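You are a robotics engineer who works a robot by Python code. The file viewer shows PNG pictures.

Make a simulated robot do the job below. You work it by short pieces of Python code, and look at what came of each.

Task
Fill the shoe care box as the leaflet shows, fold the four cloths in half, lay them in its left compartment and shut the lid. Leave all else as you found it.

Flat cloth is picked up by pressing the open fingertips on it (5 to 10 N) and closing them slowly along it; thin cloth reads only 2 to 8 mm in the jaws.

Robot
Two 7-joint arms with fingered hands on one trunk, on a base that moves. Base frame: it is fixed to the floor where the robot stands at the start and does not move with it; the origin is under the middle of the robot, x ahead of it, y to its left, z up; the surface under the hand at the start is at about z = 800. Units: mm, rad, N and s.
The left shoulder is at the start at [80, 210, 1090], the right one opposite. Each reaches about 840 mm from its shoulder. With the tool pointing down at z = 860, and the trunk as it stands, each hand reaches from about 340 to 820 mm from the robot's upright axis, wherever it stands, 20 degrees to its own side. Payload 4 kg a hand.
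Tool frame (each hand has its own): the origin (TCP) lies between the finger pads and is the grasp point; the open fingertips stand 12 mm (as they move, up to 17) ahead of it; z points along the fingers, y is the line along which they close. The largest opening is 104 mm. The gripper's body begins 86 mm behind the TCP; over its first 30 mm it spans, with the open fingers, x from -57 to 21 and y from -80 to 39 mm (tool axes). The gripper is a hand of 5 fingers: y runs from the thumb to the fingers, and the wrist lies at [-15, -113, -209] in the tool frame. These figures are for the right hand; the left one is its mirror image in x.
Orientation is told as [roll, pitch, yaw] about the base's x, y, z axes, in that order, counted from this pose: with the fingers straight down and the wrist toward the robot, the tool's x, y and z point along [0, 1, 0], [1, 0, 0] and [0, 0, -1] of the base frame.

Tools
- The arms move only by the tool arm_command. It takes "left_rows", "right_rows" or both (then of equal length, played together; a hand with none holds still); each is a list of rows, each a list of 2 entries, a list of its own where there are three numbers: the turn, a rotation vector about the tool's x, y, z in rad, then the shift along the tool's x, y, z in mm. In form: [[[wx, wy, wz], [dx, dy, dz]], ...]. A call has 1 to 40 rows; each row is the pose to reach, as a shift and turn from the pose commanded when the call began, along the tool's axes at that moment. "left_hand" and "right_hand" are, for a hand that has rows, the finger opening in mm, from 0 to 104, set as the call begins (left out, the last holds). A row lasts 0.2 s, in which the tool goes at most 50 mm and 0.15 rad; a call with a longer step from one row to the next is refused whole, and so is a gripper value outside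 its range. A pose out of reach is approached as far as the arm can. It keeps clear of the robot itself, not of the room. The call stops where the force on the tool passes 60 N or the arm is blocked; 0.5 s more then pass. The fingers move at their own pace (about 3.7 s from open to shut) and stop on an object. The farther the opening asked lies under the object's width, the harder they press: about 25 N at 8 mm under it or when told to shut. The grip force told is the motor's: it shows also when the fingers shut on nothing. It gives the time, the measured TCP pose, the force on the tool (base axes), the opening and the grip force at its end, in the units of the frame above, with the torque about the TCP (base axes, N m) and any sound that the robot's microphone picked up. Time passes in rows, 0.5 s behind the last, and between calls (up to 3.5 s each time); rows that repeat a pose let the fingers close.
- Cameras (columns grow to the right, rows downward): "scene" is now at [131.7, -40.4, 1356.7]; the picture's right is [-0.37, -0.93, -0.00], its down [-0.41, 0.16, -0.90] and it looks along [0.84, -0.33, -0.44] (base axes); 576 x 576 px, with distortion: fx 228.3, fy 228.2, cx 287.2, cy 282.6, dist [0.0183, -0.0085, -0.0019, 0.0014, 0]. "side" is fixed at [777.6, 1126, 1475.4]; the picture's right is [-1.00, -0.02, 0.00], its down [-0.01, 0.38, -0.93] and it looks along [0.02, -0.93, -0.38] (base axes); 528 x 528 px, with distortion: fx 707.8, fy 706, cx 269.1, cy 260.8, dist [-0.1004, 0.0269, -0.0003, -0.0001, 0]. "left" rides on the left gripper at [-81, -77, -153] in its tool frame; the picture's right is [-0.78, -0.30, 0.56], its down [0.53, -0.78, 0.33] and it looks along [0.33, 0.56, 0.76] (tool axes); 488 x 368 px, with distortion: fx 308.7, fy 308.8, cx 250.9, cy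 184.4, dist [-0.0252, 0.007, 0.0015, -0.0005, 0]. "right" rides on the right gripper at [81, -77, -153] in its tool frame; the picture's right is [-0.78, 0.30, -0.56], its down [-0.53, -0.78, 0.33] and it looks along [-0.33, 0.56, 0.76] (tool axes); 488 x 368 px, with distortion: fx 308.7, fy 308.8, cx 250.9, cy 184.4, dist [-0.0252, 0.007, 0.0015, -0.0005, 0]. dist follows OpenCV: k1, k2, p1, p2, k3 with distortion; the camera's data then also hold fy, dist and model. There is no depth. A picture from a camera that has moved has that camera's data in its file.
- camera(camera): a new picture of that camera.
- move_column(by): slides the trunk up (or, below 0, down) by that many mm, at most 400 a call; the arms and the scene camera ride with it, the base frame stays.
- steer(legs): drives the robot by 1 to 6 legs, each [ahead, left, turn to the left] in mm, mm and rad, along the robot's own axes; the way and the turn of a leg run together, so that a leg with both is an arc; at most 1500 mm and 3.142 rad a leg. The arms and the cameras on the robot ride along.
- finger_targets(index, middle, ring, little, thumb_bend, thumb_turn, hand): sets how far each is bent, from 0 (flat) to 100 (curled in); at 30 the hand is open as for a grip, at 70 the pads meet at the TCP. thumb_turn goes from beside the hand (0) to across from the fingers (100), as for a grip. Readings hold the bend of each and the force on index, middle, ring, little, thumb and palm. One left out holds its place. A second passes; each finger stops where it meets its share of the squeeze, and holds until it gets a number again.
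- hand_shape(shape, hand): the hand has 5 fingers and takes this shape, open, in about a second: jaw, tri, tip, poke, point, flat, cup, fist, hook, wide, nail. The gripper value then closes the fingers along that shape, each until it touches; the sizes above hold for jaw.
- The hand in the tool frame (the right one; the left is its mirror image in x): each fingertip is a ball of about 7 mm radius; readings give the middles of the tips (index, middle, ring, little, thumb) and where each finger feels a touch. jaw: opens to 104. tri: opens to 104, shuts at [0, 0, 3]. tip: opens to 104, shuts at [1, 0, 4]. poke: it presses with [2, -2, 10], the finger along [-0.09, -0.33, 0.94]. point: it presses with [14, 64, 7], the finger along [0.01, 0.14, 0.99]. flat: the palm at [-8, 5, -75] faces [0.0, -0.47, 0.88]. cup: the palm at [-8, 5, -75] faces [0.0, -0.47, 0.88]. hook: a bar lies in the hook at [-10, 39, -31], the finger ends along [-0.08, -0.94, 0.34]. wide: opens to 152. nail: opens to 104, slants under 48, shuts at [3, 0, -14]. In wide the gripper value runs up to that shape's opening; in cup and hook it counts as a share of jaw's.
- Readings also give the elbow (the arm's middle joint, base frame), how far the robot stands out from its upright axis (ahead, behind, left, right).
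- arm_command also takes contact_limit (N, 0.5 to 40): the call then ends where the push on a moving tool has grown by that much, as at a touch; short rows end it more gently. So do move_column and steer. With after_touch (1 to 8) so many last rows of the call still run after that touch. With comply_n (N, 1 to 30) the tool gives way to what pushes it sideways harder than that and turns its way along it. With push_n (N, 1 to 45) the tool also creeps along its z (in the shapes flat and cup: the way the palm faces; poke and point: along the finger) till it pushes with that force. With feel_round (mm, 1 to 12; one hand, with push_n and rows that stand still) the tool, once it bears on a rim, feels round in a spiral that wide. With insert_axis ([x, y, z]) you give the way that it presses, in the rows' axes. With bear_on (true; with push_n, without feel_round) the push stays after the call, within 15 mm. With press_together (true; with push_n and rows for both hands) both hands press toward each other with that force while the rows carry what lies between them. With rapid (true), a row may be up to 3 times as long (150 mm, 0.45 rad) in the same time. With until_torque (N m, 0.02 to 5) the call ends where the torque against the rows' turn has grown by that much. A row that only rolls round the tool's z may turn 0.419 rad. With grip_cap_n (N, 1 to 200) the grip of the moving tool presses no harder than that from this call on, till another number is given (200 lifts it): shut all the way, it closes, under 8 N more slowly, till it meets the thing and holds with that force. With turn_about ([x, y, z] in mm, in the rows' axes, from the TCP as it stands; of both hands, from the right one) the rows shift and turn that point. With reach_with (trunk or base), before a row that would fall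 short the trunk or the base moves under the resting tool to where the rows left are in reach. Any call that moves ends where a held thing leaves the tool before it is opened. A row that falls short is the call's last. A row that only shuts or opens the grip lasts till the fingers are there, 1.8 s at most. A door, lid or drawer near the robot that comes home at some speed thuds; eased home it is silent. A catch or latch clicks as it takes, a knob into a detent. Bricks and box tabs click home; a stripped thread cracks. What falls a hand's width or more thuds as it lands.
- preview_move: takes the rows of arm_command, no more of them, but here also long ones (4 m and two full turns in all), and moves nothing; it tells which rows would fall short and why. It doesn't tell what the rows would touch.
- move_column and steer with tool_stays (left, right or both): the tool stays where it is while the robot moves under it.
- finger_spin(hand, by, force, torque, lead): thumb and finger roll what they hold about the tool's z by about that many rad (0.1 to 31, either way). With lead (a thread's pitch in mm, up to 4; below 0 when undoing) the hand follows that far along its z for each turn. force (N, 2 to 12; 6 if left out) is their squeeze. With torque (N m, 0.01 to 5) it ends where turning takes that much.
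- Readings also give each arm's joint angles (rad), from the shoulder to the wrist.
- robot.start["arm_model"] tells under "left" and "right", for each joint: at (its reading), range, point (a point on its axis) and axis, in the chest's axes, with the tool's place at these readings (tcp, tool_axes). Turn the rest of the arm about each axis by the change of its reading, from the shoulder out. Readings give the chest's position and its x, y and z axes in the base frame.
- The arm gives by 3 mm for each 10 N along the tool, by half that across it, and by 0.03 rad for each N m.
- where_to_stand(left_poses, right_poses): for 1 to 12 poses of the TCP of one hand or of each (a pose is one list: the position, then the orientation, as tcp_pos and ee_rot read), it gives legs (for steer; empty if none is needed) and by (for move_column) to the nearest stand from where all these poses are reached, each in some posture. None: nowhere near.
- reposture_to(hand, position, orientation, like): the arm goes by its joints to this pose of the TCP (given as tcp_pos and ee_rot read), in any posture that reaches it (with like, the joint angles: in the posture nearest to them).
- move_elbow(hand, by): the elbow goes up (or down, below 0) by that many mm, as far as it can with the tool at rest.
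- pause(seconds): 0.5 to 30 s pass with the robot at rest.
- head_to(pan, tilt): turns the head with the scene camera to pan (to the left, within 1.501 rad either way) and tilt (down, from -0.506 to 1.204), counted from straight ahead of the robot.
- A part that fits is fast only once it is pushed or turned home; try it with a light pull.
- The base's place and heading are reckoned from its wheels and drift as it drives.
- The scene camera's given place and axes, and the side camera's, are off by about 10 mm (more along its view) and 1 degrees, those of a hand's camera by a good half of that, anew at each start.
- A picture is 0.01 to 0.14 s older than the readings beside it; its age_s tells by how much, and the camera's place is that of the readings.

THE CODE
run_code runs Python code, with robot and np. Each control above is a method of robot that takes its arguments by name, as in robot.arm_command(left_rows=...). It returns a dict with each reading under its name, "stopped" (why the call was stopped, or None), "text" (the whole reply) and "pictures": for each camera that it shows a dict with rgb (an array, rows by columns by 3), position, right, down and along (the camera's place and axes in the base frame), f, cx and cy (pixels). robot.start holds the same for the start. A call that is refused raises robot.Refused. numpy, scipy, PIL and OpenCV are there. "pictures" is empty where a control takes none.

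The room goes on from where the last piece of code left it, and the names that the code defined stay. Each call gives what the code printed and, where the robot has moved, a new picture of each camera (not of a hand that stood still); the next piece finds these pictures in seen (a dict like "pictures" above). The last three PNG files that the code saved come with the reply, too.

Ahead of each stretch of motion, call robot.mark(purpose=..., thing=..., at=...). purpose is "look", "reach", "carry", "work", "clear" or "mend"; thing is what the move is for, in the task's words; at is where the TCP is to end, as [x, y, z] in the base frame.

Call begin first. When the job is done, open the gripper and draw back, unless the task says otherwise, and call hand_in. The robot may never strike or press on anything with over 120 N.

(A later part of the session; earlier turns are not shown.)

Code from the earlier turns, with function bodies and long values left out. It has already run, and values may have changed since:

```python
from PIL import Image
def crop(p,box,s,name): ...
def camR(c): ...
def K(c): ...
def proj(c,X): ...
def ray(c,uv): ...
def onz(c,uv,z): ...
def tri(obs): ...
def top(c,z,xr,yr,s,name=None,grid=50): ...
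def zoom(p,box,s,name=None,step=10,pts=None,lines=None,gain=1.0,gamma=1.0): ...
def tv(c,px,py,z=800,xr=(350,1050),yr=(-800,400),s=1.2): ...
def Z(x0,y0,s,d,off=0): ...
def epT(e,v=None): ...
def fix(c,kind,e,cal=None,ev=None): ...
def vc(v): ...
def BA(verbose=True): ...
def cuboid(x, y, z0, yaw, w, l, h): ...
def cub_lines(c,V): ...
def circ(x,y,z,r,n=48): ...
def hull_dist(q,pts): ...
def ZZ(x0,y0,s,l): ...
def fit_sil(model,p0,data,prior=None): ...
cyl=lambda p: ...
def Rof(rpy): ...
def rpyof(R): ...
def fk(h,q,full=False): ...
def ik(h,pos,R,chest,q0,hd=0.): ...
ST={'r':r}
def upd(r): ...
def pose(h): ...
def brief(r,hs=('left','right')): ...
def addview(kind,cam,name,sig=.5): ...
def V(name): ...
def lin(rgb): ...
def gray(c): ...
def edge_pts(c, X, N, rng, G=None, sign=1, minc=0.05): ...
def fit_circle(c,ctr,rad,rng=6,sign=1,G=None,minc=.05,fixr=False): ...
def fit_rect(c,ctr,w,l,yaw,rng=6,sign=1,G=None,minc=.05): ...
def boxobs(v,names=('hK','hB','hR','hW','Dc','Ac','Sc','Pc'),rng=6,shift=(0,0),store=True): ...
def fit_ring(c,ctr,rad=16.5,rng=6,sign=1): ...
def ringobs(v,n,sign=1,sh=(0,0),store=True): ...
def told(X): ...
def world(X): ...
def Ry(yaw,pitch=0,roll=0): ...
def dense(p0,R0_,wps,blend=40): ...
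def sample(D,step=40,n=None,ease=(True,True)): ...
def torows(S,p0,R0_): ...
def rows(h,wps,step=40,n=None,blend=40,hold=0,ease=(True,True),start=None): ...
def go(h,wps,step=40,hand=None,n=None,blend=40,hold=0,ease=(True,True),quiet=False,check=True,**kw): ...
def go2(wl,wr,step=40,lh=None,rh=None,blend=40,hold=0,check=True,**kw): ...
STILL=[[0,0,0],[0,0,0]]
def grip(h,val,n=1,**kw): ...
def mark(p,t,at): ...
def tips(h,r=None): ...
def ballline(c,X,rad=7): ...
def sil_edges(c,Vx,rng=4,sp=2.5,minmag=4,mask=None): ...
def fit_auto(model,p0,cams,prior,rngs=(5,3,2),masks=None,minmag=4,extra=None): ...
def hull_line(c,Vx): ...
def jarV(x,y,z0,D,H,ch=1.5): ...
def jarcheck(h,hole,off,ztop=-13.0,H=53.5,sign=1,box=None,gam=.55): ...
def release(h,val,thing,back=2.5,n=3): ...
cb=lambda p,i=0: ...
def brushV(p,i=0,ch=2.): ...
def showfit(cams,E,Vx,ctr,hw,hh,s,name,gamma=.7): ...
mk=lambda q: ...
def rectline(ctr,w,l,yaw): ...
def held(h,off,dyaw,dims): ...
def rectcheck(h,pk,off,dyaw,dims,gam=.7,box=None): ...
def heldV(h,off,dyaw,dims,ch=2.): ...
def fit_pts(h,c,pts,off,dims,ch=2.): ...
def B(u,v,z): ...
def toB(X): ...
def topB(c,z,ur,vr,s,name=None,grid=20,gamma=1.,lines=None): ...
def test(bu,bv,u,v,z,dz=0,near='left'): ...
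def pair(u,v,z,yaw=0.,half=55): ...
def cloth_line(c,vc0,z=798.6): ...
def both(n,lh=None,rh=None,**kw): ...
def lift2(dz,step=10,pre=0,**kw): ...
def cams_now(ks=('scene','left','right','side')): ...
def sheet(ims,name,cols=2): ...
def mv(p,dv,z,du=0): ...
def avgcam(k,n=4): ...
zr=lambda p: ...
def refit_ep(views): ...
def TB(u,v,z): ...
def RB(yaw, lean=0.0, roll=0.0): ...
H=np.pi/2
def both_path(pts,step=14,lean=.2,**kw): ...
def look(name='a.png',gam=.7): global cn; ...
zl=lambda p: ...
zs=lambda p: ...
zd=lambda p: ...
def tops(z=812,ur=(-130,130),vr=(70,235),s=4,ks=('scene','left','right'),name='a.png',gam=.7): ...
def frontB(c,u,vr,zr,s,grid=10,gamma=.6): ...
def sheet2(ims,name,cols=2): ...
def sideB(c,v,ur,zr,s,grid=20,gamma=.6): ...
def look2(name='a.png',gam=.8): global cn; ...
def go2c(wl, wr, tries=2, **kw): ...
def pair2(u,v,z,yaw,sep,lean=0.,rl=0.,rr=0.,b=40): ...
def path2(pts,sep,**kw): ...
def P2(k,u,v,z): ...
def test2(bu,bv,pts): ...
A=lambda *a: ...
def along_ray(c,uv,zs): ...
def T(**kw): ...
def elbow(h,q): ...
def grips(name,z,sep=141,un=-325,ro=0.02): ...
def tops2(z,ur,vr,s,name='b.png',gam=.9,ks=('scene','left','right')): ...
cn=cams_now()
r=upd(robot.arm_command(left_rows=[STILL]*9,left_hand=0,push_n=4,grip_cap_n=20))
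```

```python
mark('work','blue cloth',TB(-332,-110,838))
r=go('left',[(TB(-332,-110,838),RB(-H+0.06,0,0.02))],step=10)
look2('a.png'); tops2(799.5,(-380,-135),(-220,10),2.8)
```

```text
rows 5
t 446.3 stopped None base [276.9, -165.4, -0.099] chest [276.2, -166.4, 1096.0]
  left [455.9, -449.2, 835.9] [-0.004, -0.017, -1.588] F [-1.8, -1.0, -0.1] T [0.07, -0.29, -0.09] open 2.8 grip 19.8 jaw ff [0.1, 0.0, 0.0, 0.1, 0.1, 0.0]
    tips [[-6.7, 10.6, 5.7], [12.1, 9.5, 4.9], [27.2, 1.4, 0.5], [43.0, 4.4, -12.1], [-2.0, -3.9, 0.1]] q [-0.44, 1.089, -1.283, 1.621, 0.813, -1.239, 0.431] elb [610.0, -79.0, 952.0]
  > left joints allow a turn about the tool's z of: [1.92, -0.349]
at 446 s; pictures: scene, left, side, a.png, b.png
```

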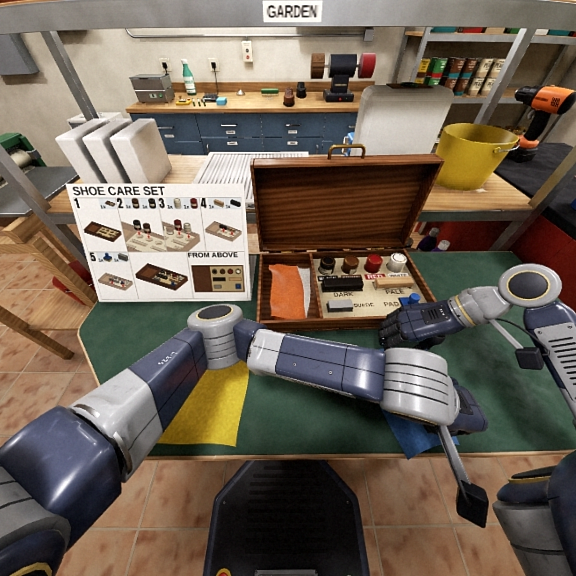

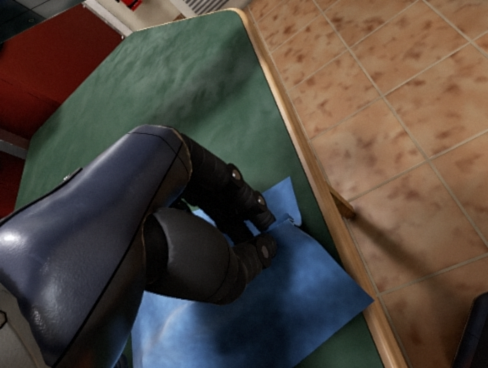

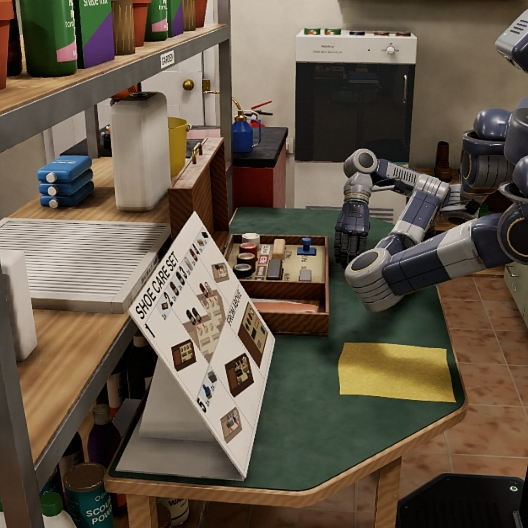

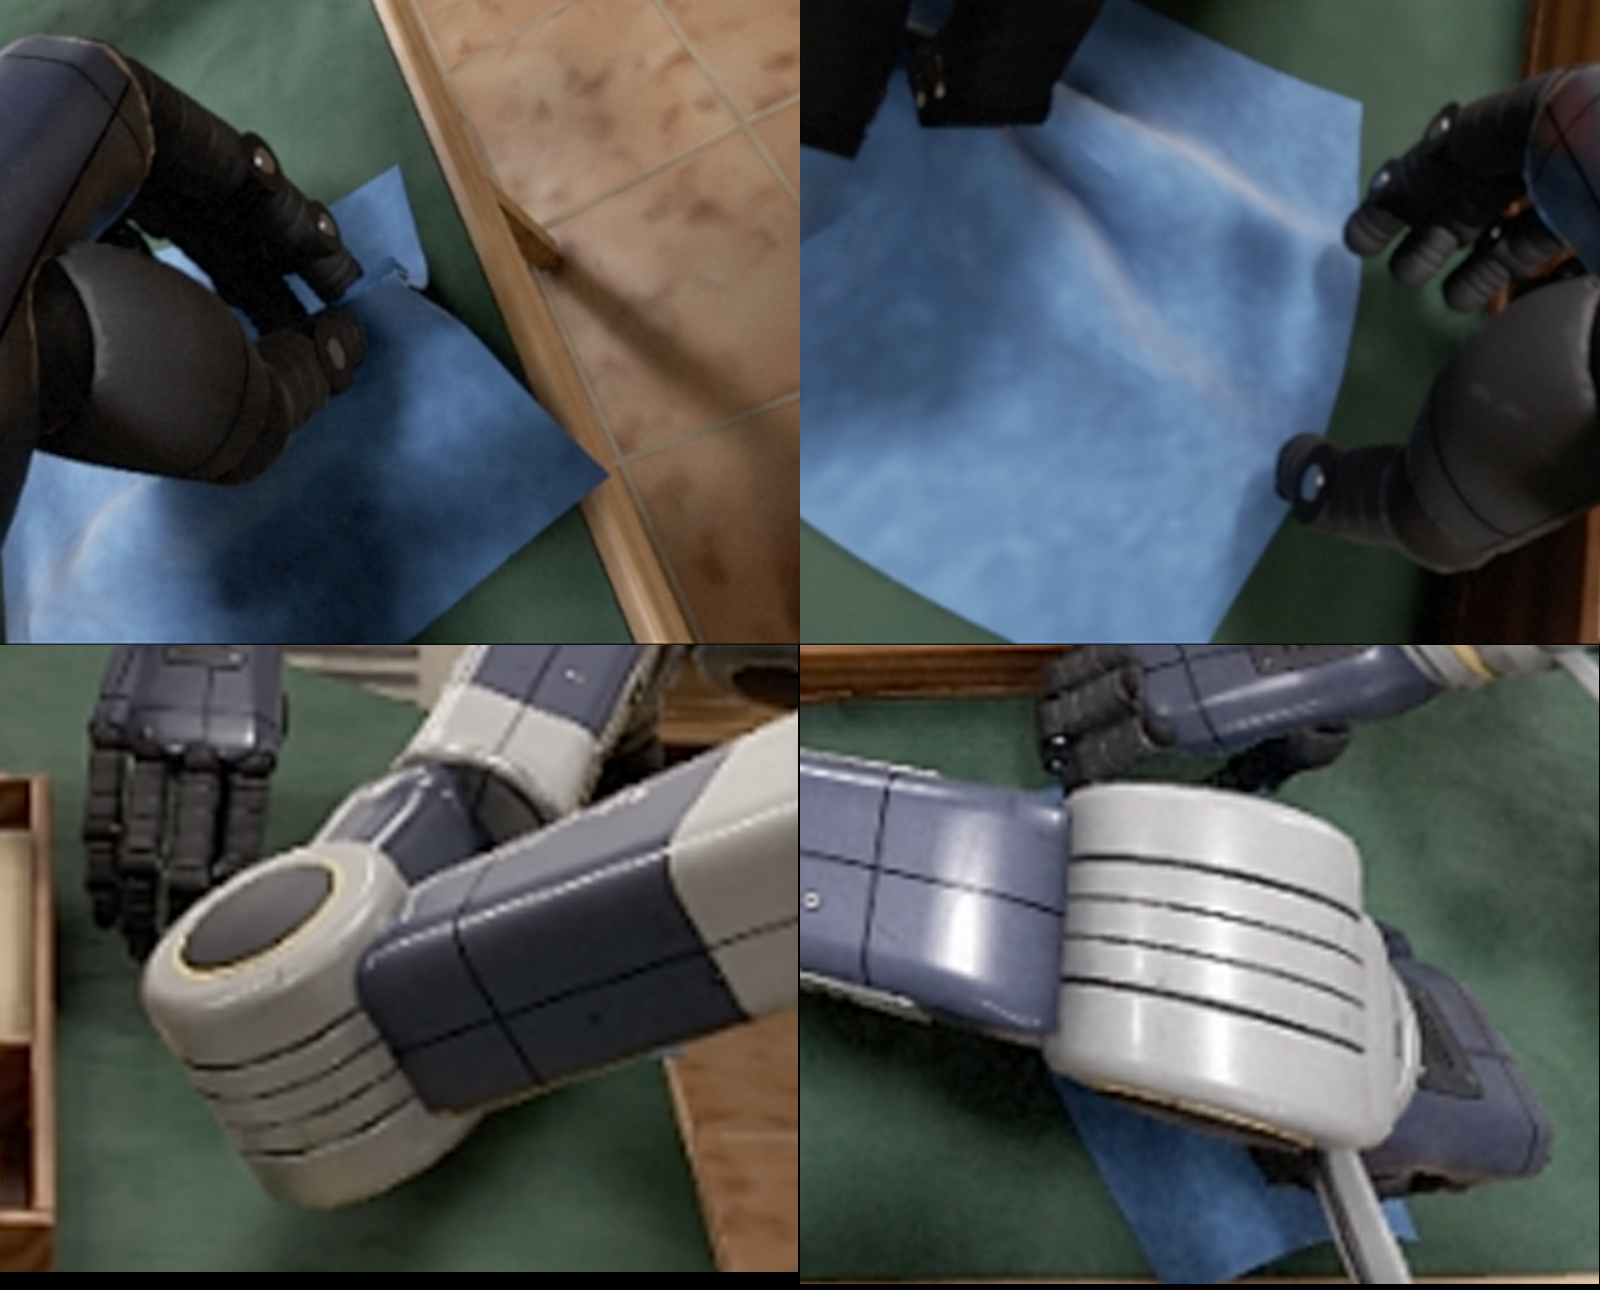

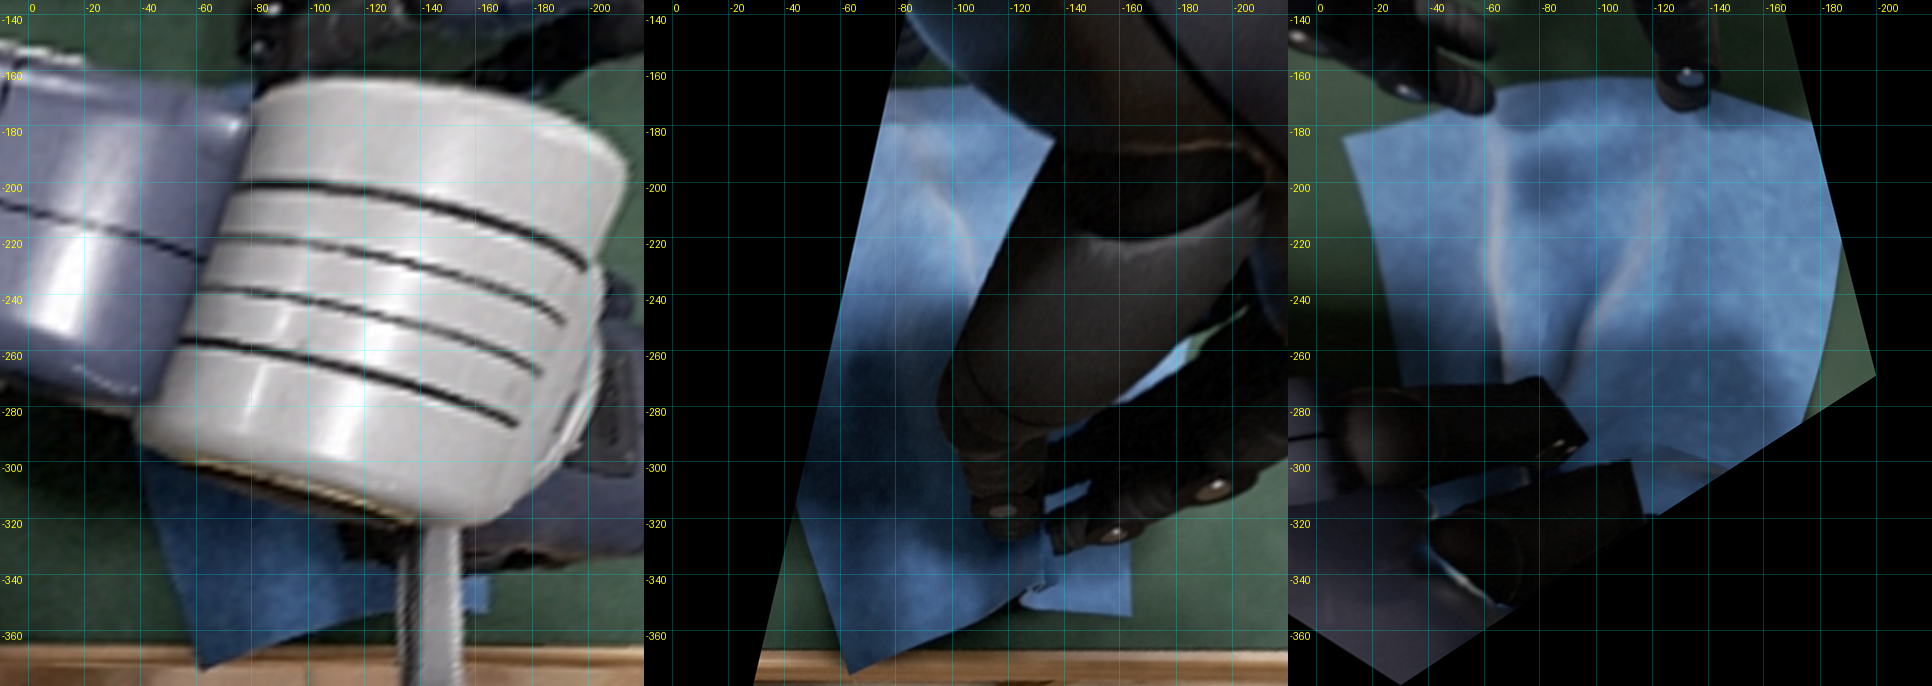

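```python
P=TB(-187,-103,814.5)
mark('reach','blue cloth',P)
r=go('right',[(TB(-186,-103.5,824),RB(H+0.04,0.03,-0.025),6),(P,RB(H+0.04,0.03,-0.025))],step=8)
mark('work','blue cloth',P)
r=upd(robot.arm_command(right_rows=[STILL]*4,push_n=7)); brief(r,('right',))
look2('a.png'); tops2(799.5,(-380,-135),(-220,10),2.8)
```

```text
rows 8
t 448.4 stopped None base [276.9, -165.4, -0.099] chest [276.2, -166.5, 1096.0]
  right [600.7, -454.6, 814.7] [-0.03, -0.028, 1.522] F [-0.7, -1.3, 3.1] T [0.0, -0.06, -0.01] open 46.8 grip 0.1 jaw ff [0.1, 0.0, 0.1, 0.0, 0.0, 0.0]
    tips [[6.2, 30.7, 4.1], [-10.9, 30.6, 4.7], [-26.9, 32.3, 0.6], [-42.7, 33.1, -12.2], [0.3, -33.1, 3.0]] q [1.44, 0.948, -1.351, 1.82, 1.649, -1.695, -1.26] elb [325.0, -623.0, 918.0]
  > right joints allow a turn about the tool's z of: [1.047, -2.443]
t 449.3 stopped None base [276.9, -165.4, -0.099] chest [275.9, -166.2, 1096.1]
  right [600.3, -454.4, 813.1] [-0.03, -0.024, 1.522] F [-0.6, -1.6, 6.2] T [-0.07, -0.05, -0.04] open 47.2 grip 0.1 jaw ff [0.1, 0.0, 0.0, 0.0, 0.1, 0.0]
    tips [[6.2, 30.7, 4.1], [-10.9, 30.6, 4.7], [-26.9, 32.3, 0.6], [-42.7, 33.1, -12.2], [0.3, -33.1, 3.0]] q [1.442, 0.944, -1.356, 1.82, 1.642, -1.693, -1.262] elb [324.0, -622.0, 917.0]
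  > right joints allow a turn about the tool's z of: [1.047, -2.443]
at 449 s; pictures: scene, right, side, a.png, b.png
```

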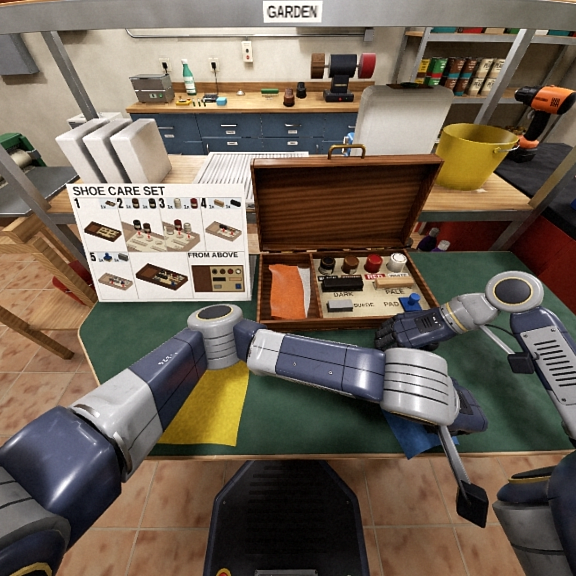

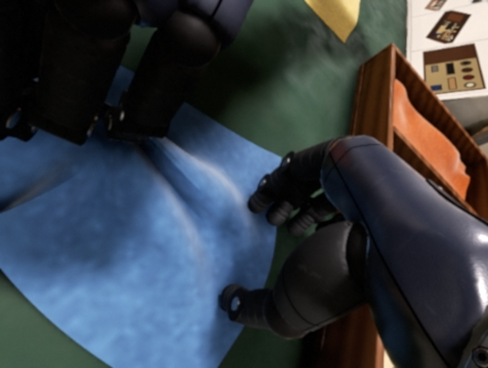

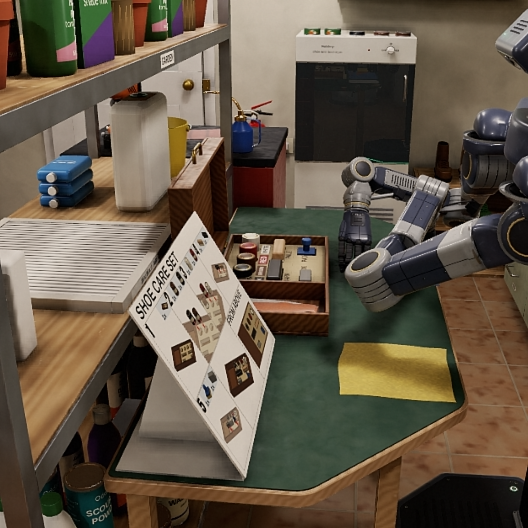

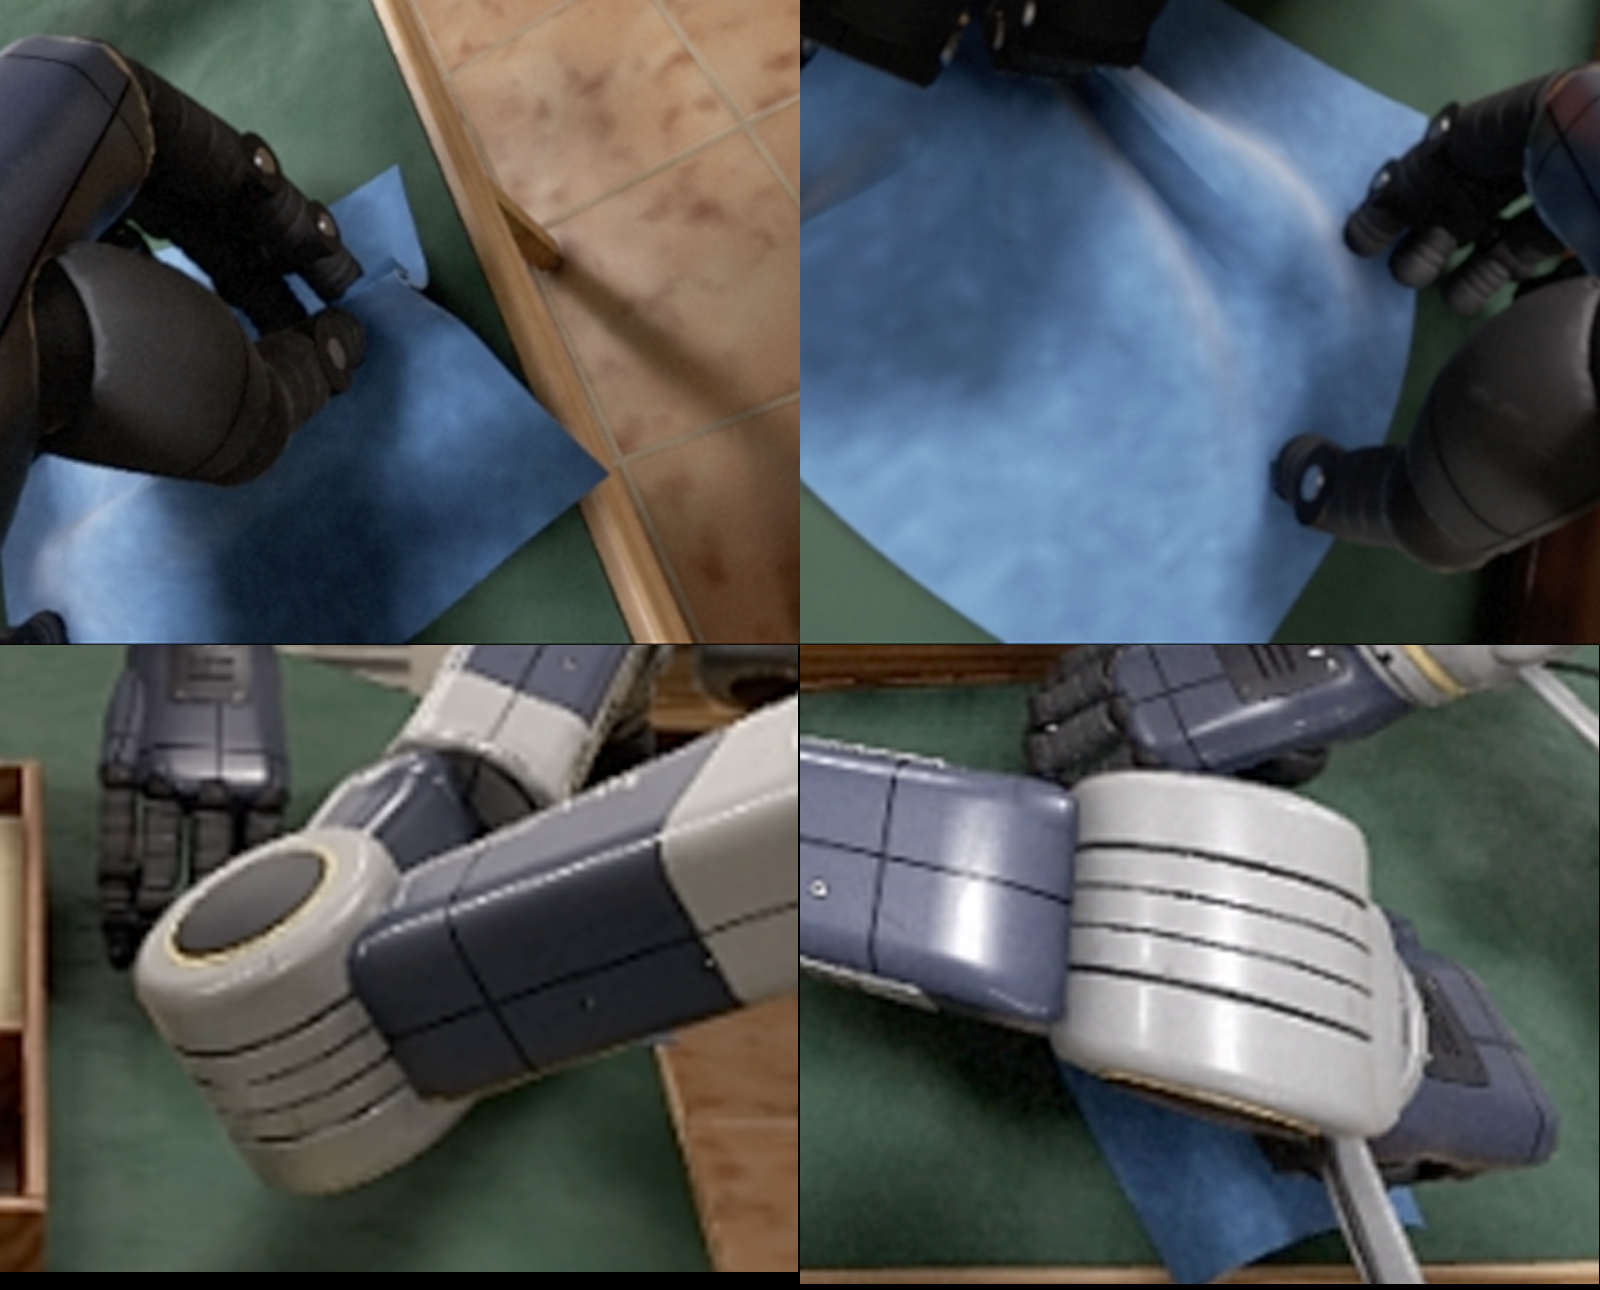

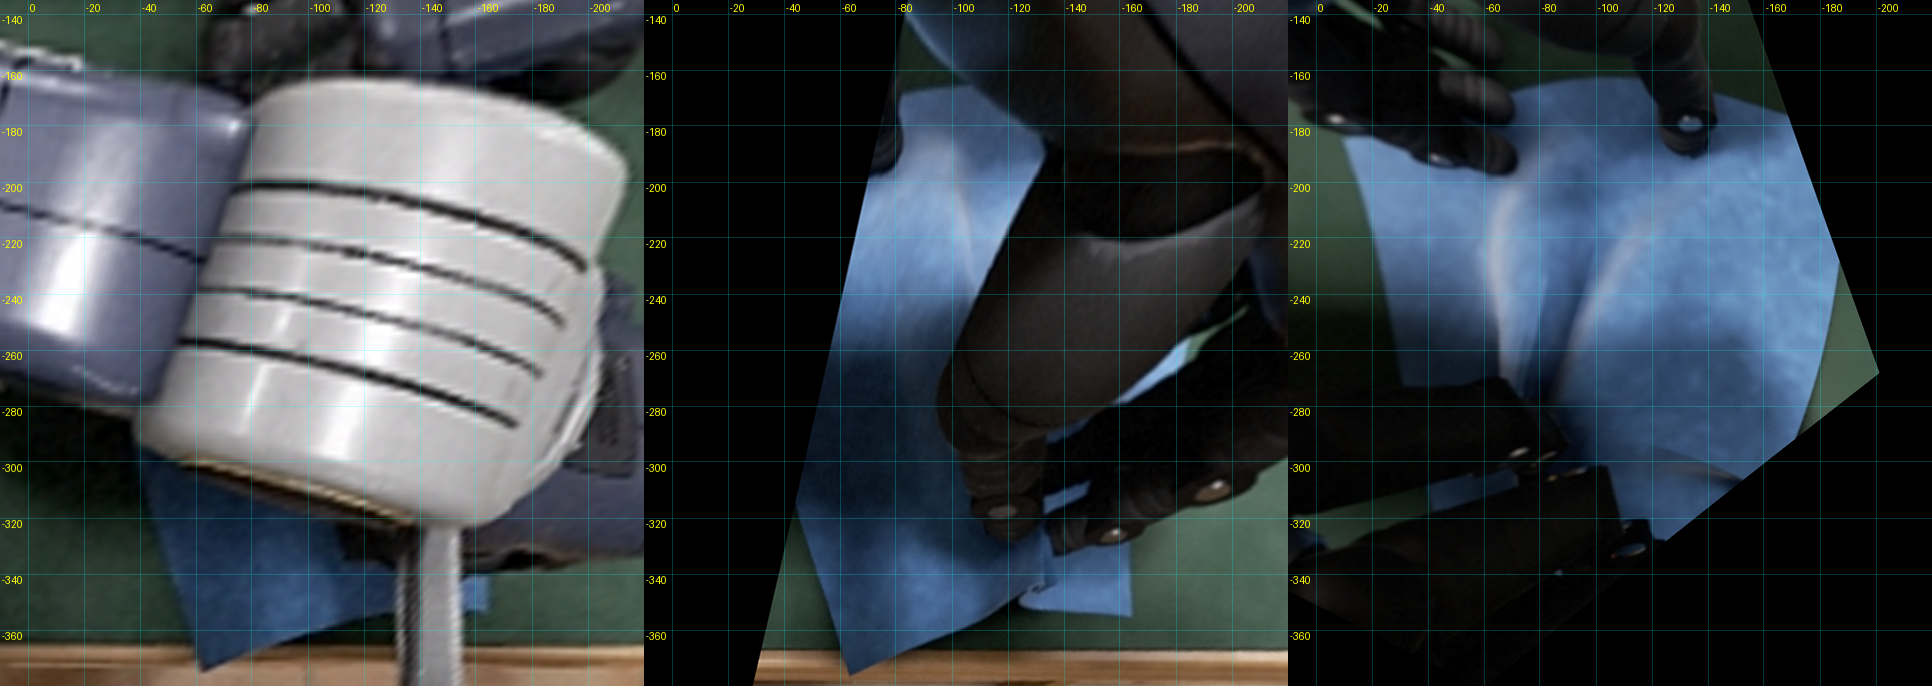

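```python
r=upd(robot.arm_command(right_rows=[STILL]*8,right_hand=14,push_n=7)); brief(r,('right',))
look2('a.png'); tops2(799.5,(-380,-135),(-220,10),2.8)
```

```text
t 452.8 stopped None base [276.9, -165.4, -0.099] chest [276.0, -166.0, 1096.1]
  right [600.4, -454.3, 812.0] [-0.03, -0.023, 1.529] F [1.4, -0.9, 6.8] T [-0.01, 0.03, 0.04] open 6.6 grip 0.2 jaw ff [0.6, 0.1, 0.0, 0.1, 0.1, 0.0]
    tips [[5.6, 9.1, 3.8], [-10.8, 8.9, 3.7], [-28.4, 4.3, 0.7], [-42.6, 6.0, -12.0], [-0.1, -9.4, 1.7]] q [1.438, 0.942, -1.356, 1.817, 1.641, -1.696, -1.269] elb [325.0, -622.0, 916.0]
  > right_touch: [[8.8, 9.9, 11.8], -, -, -, -]
  > right joints allow a turn about the tool's z of: [1.047, -2.443]
at 453 s; pictures: scene, right, side, a.png, b.png
```

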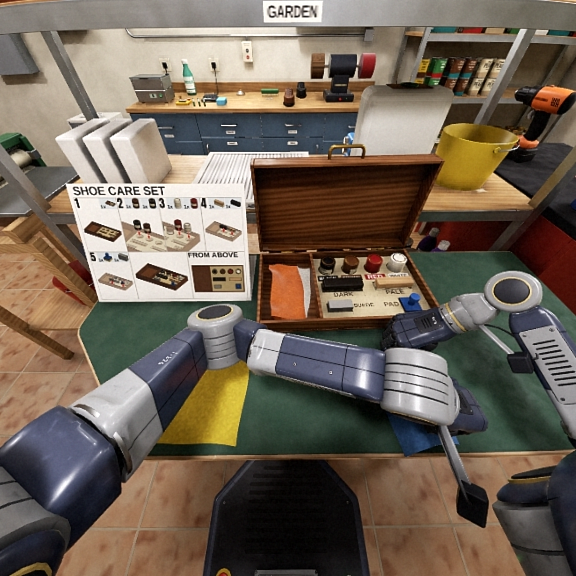

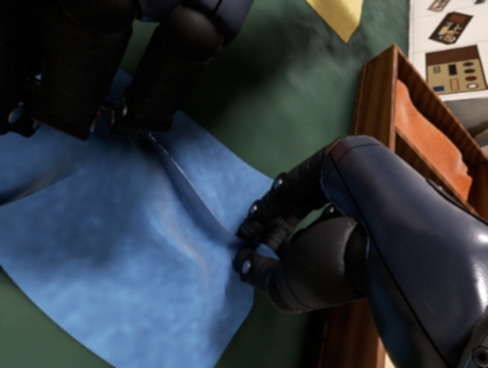

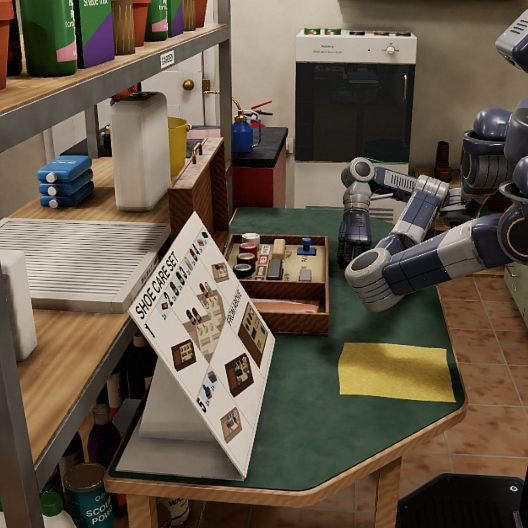

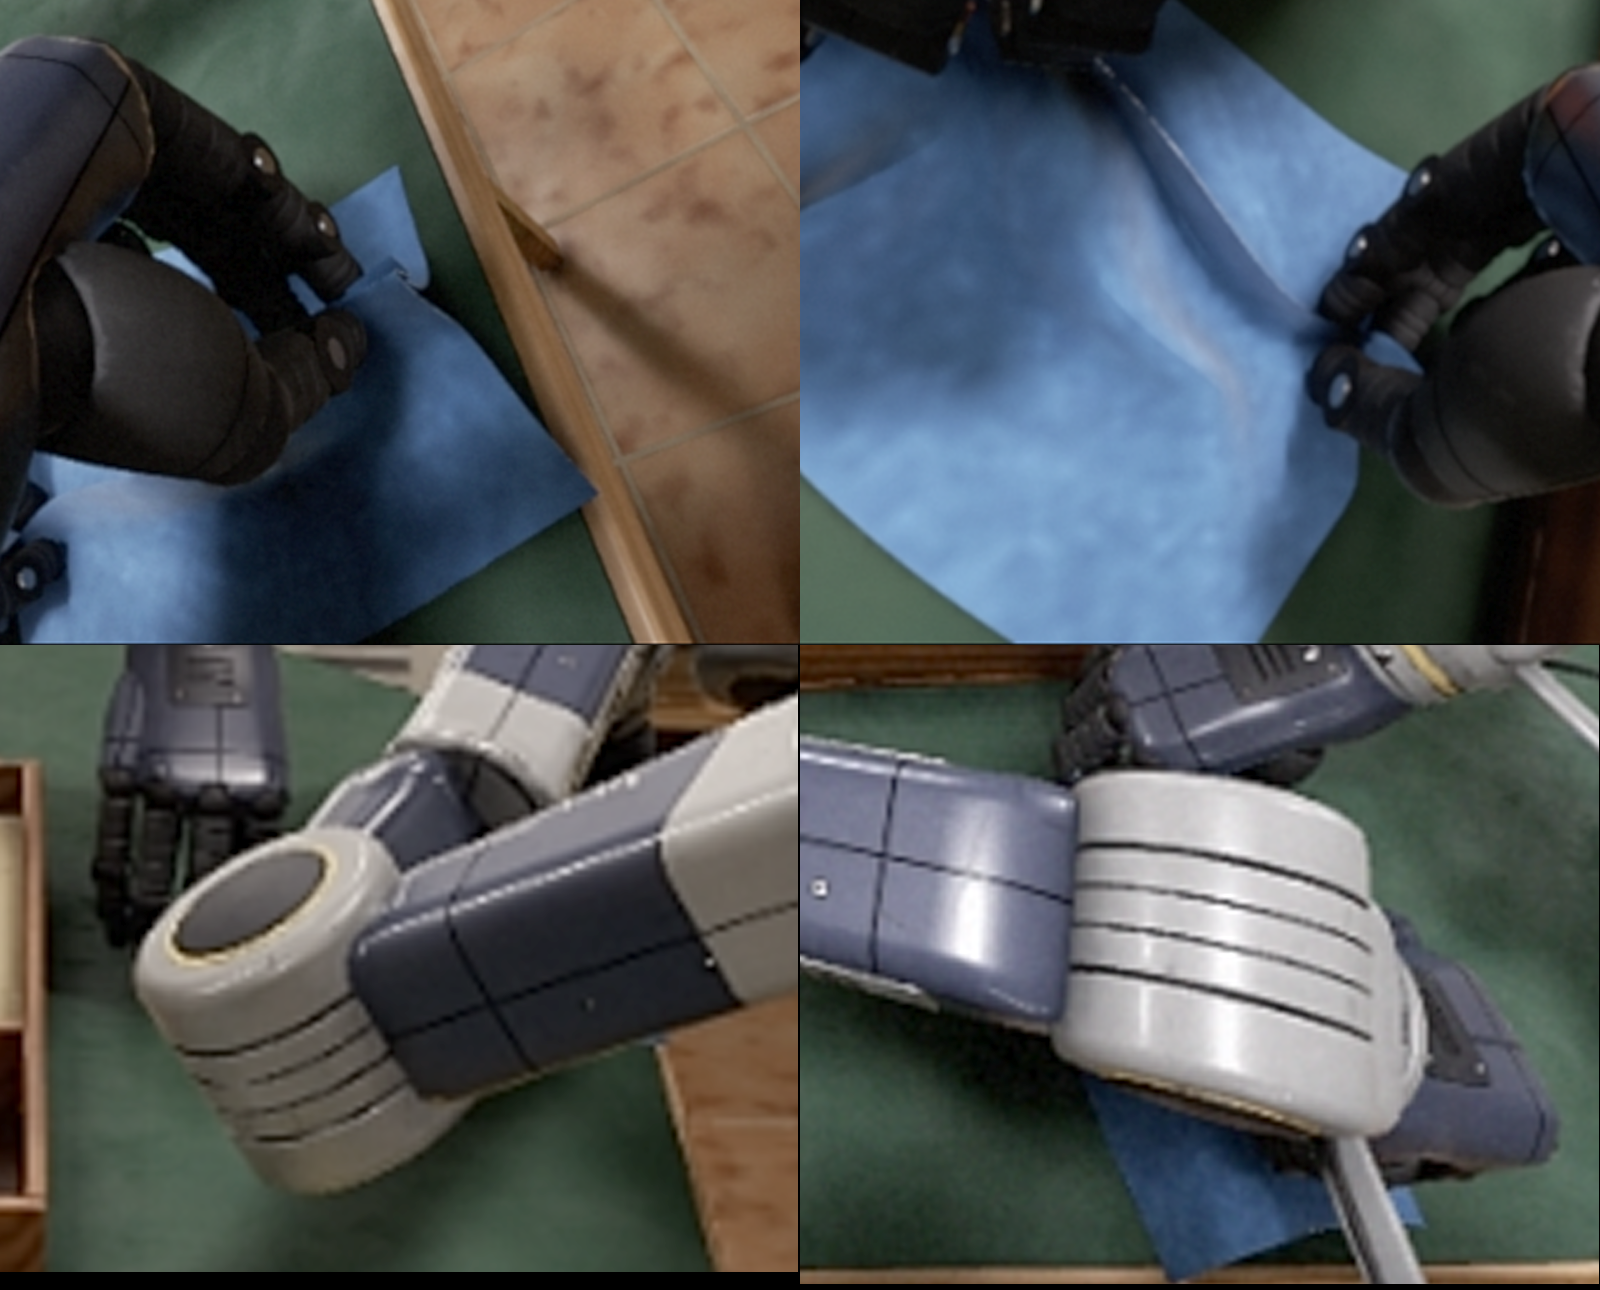

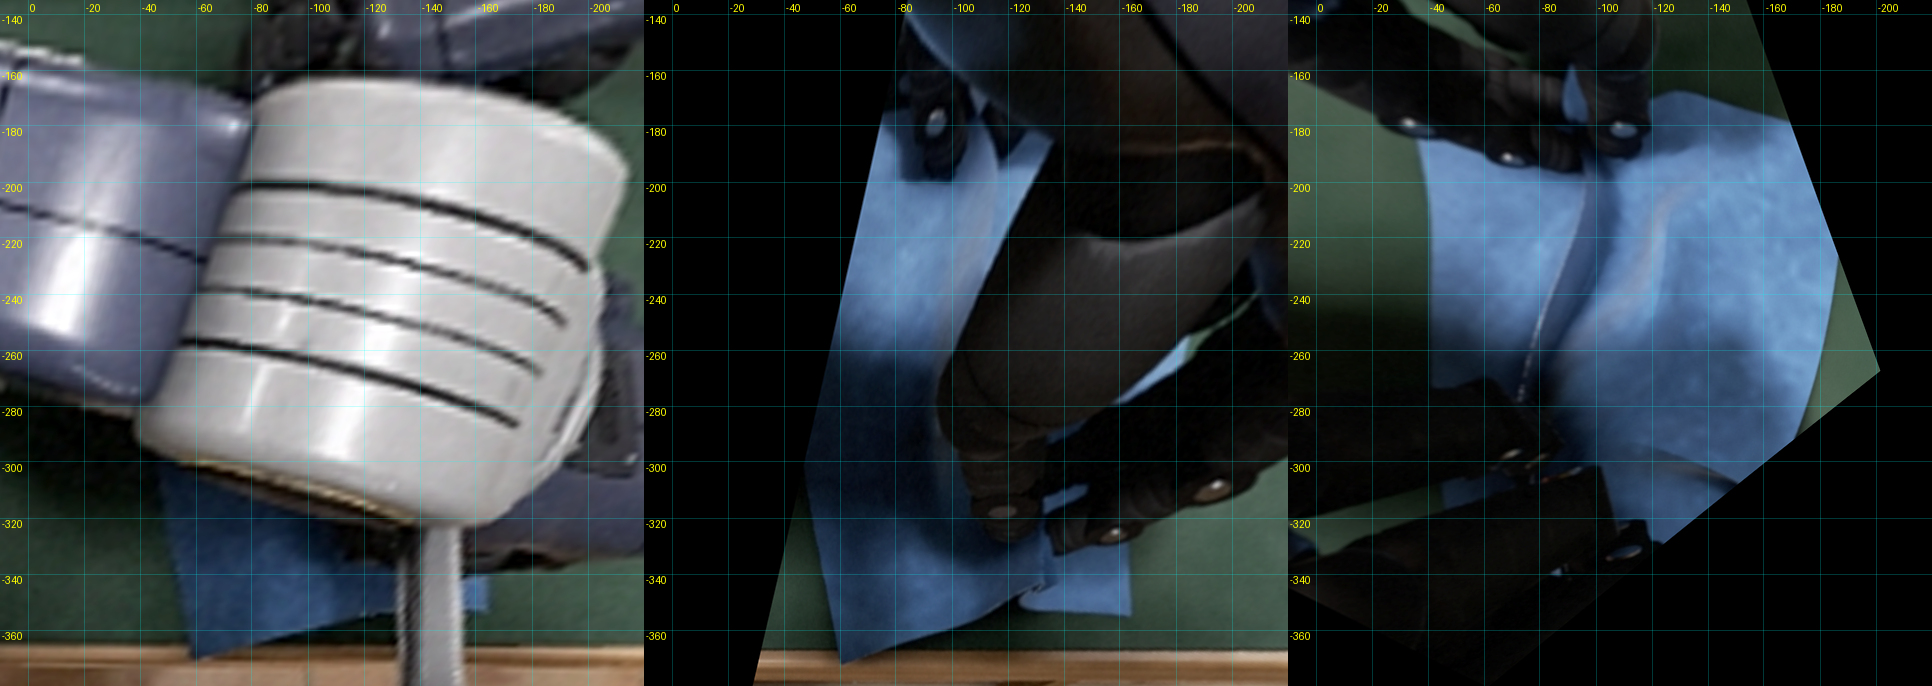

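```python
r=upd(robot.arm_command(right_rows=[STILL]*5,right_hand=0,push_n=5,grip_cap_n=20)); brief(r,('right',))
mark('carry','blue cloth',TB(-186,-103,840))
r=go('right',[(TB(-186,-103,840),RB(H+0.05,0.04,-0.02))],step=10)
look2('a.png'); tops2(799.5,(-380,-135),(-220,10),2.8)
```

```text
t 454.5 stopped None base [276.9, -165.4, -0.099] chest [276.0, -166.3, 1096.0]
  right [600.4, -454.6, 812.2] [-0.028, -0.023, 1.531] F [-2.4, -1.9, 4.8] T [0.14, -0.06, -0.01] open 0.0 grip 20.0 jaw ff [1.1, 0.0, 0.1, 0.0, 0.1, 0.0]
    tips [[5.0, 7.6, 4.2], [-11.8, 2.3, 3.1], [-27.7, 0.9, 1.0], [-41.9, 3.2, -12.1], [1.0, -4.4, 0.0]] q [1.436, 0.944, -1.354, 1.815, 1.642, -1.698, -1.269] elb [325.0, -622.0, 917.0]
  > right_touch: [[9.4, 9.3, 12.1], -, -, -, -]
  > right joints allow a turn about the tool's z of: [1.047, -2.443]
rows 6
t 456.2 stopped None base [276.9, -165.4, -0.099] chest [276.2, -166.5, 1096.0]
  right [601.8, -454.6, 839.0] [-0.044, -0.023, 1.531] F [-0.2, -1.6, 0.0] T [0.17, 0.02, 0.06] open 0.0 grip 20.1 jaw ff [0.0, 0.0, 0.0, 0.1, 0.0, 0.0]
    tips [[3.5, 8.1, 3.8], [-11.8, 2.3, 3.1], [-27.2, -0.2, 1.2], [-41.8, 2.1, -12.4], [1.3, -5.4, 1.6]] q [1.414, 0.986, -1.286, 1.843, 1.695, -1.723, -1.216] elb [332.0, -629.0, 926.0]
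  > right joints allow a turn about the tool's z of: [1.92, -2.443]
at 456 s; pictures: scene, right, side, a.png, b.png
```

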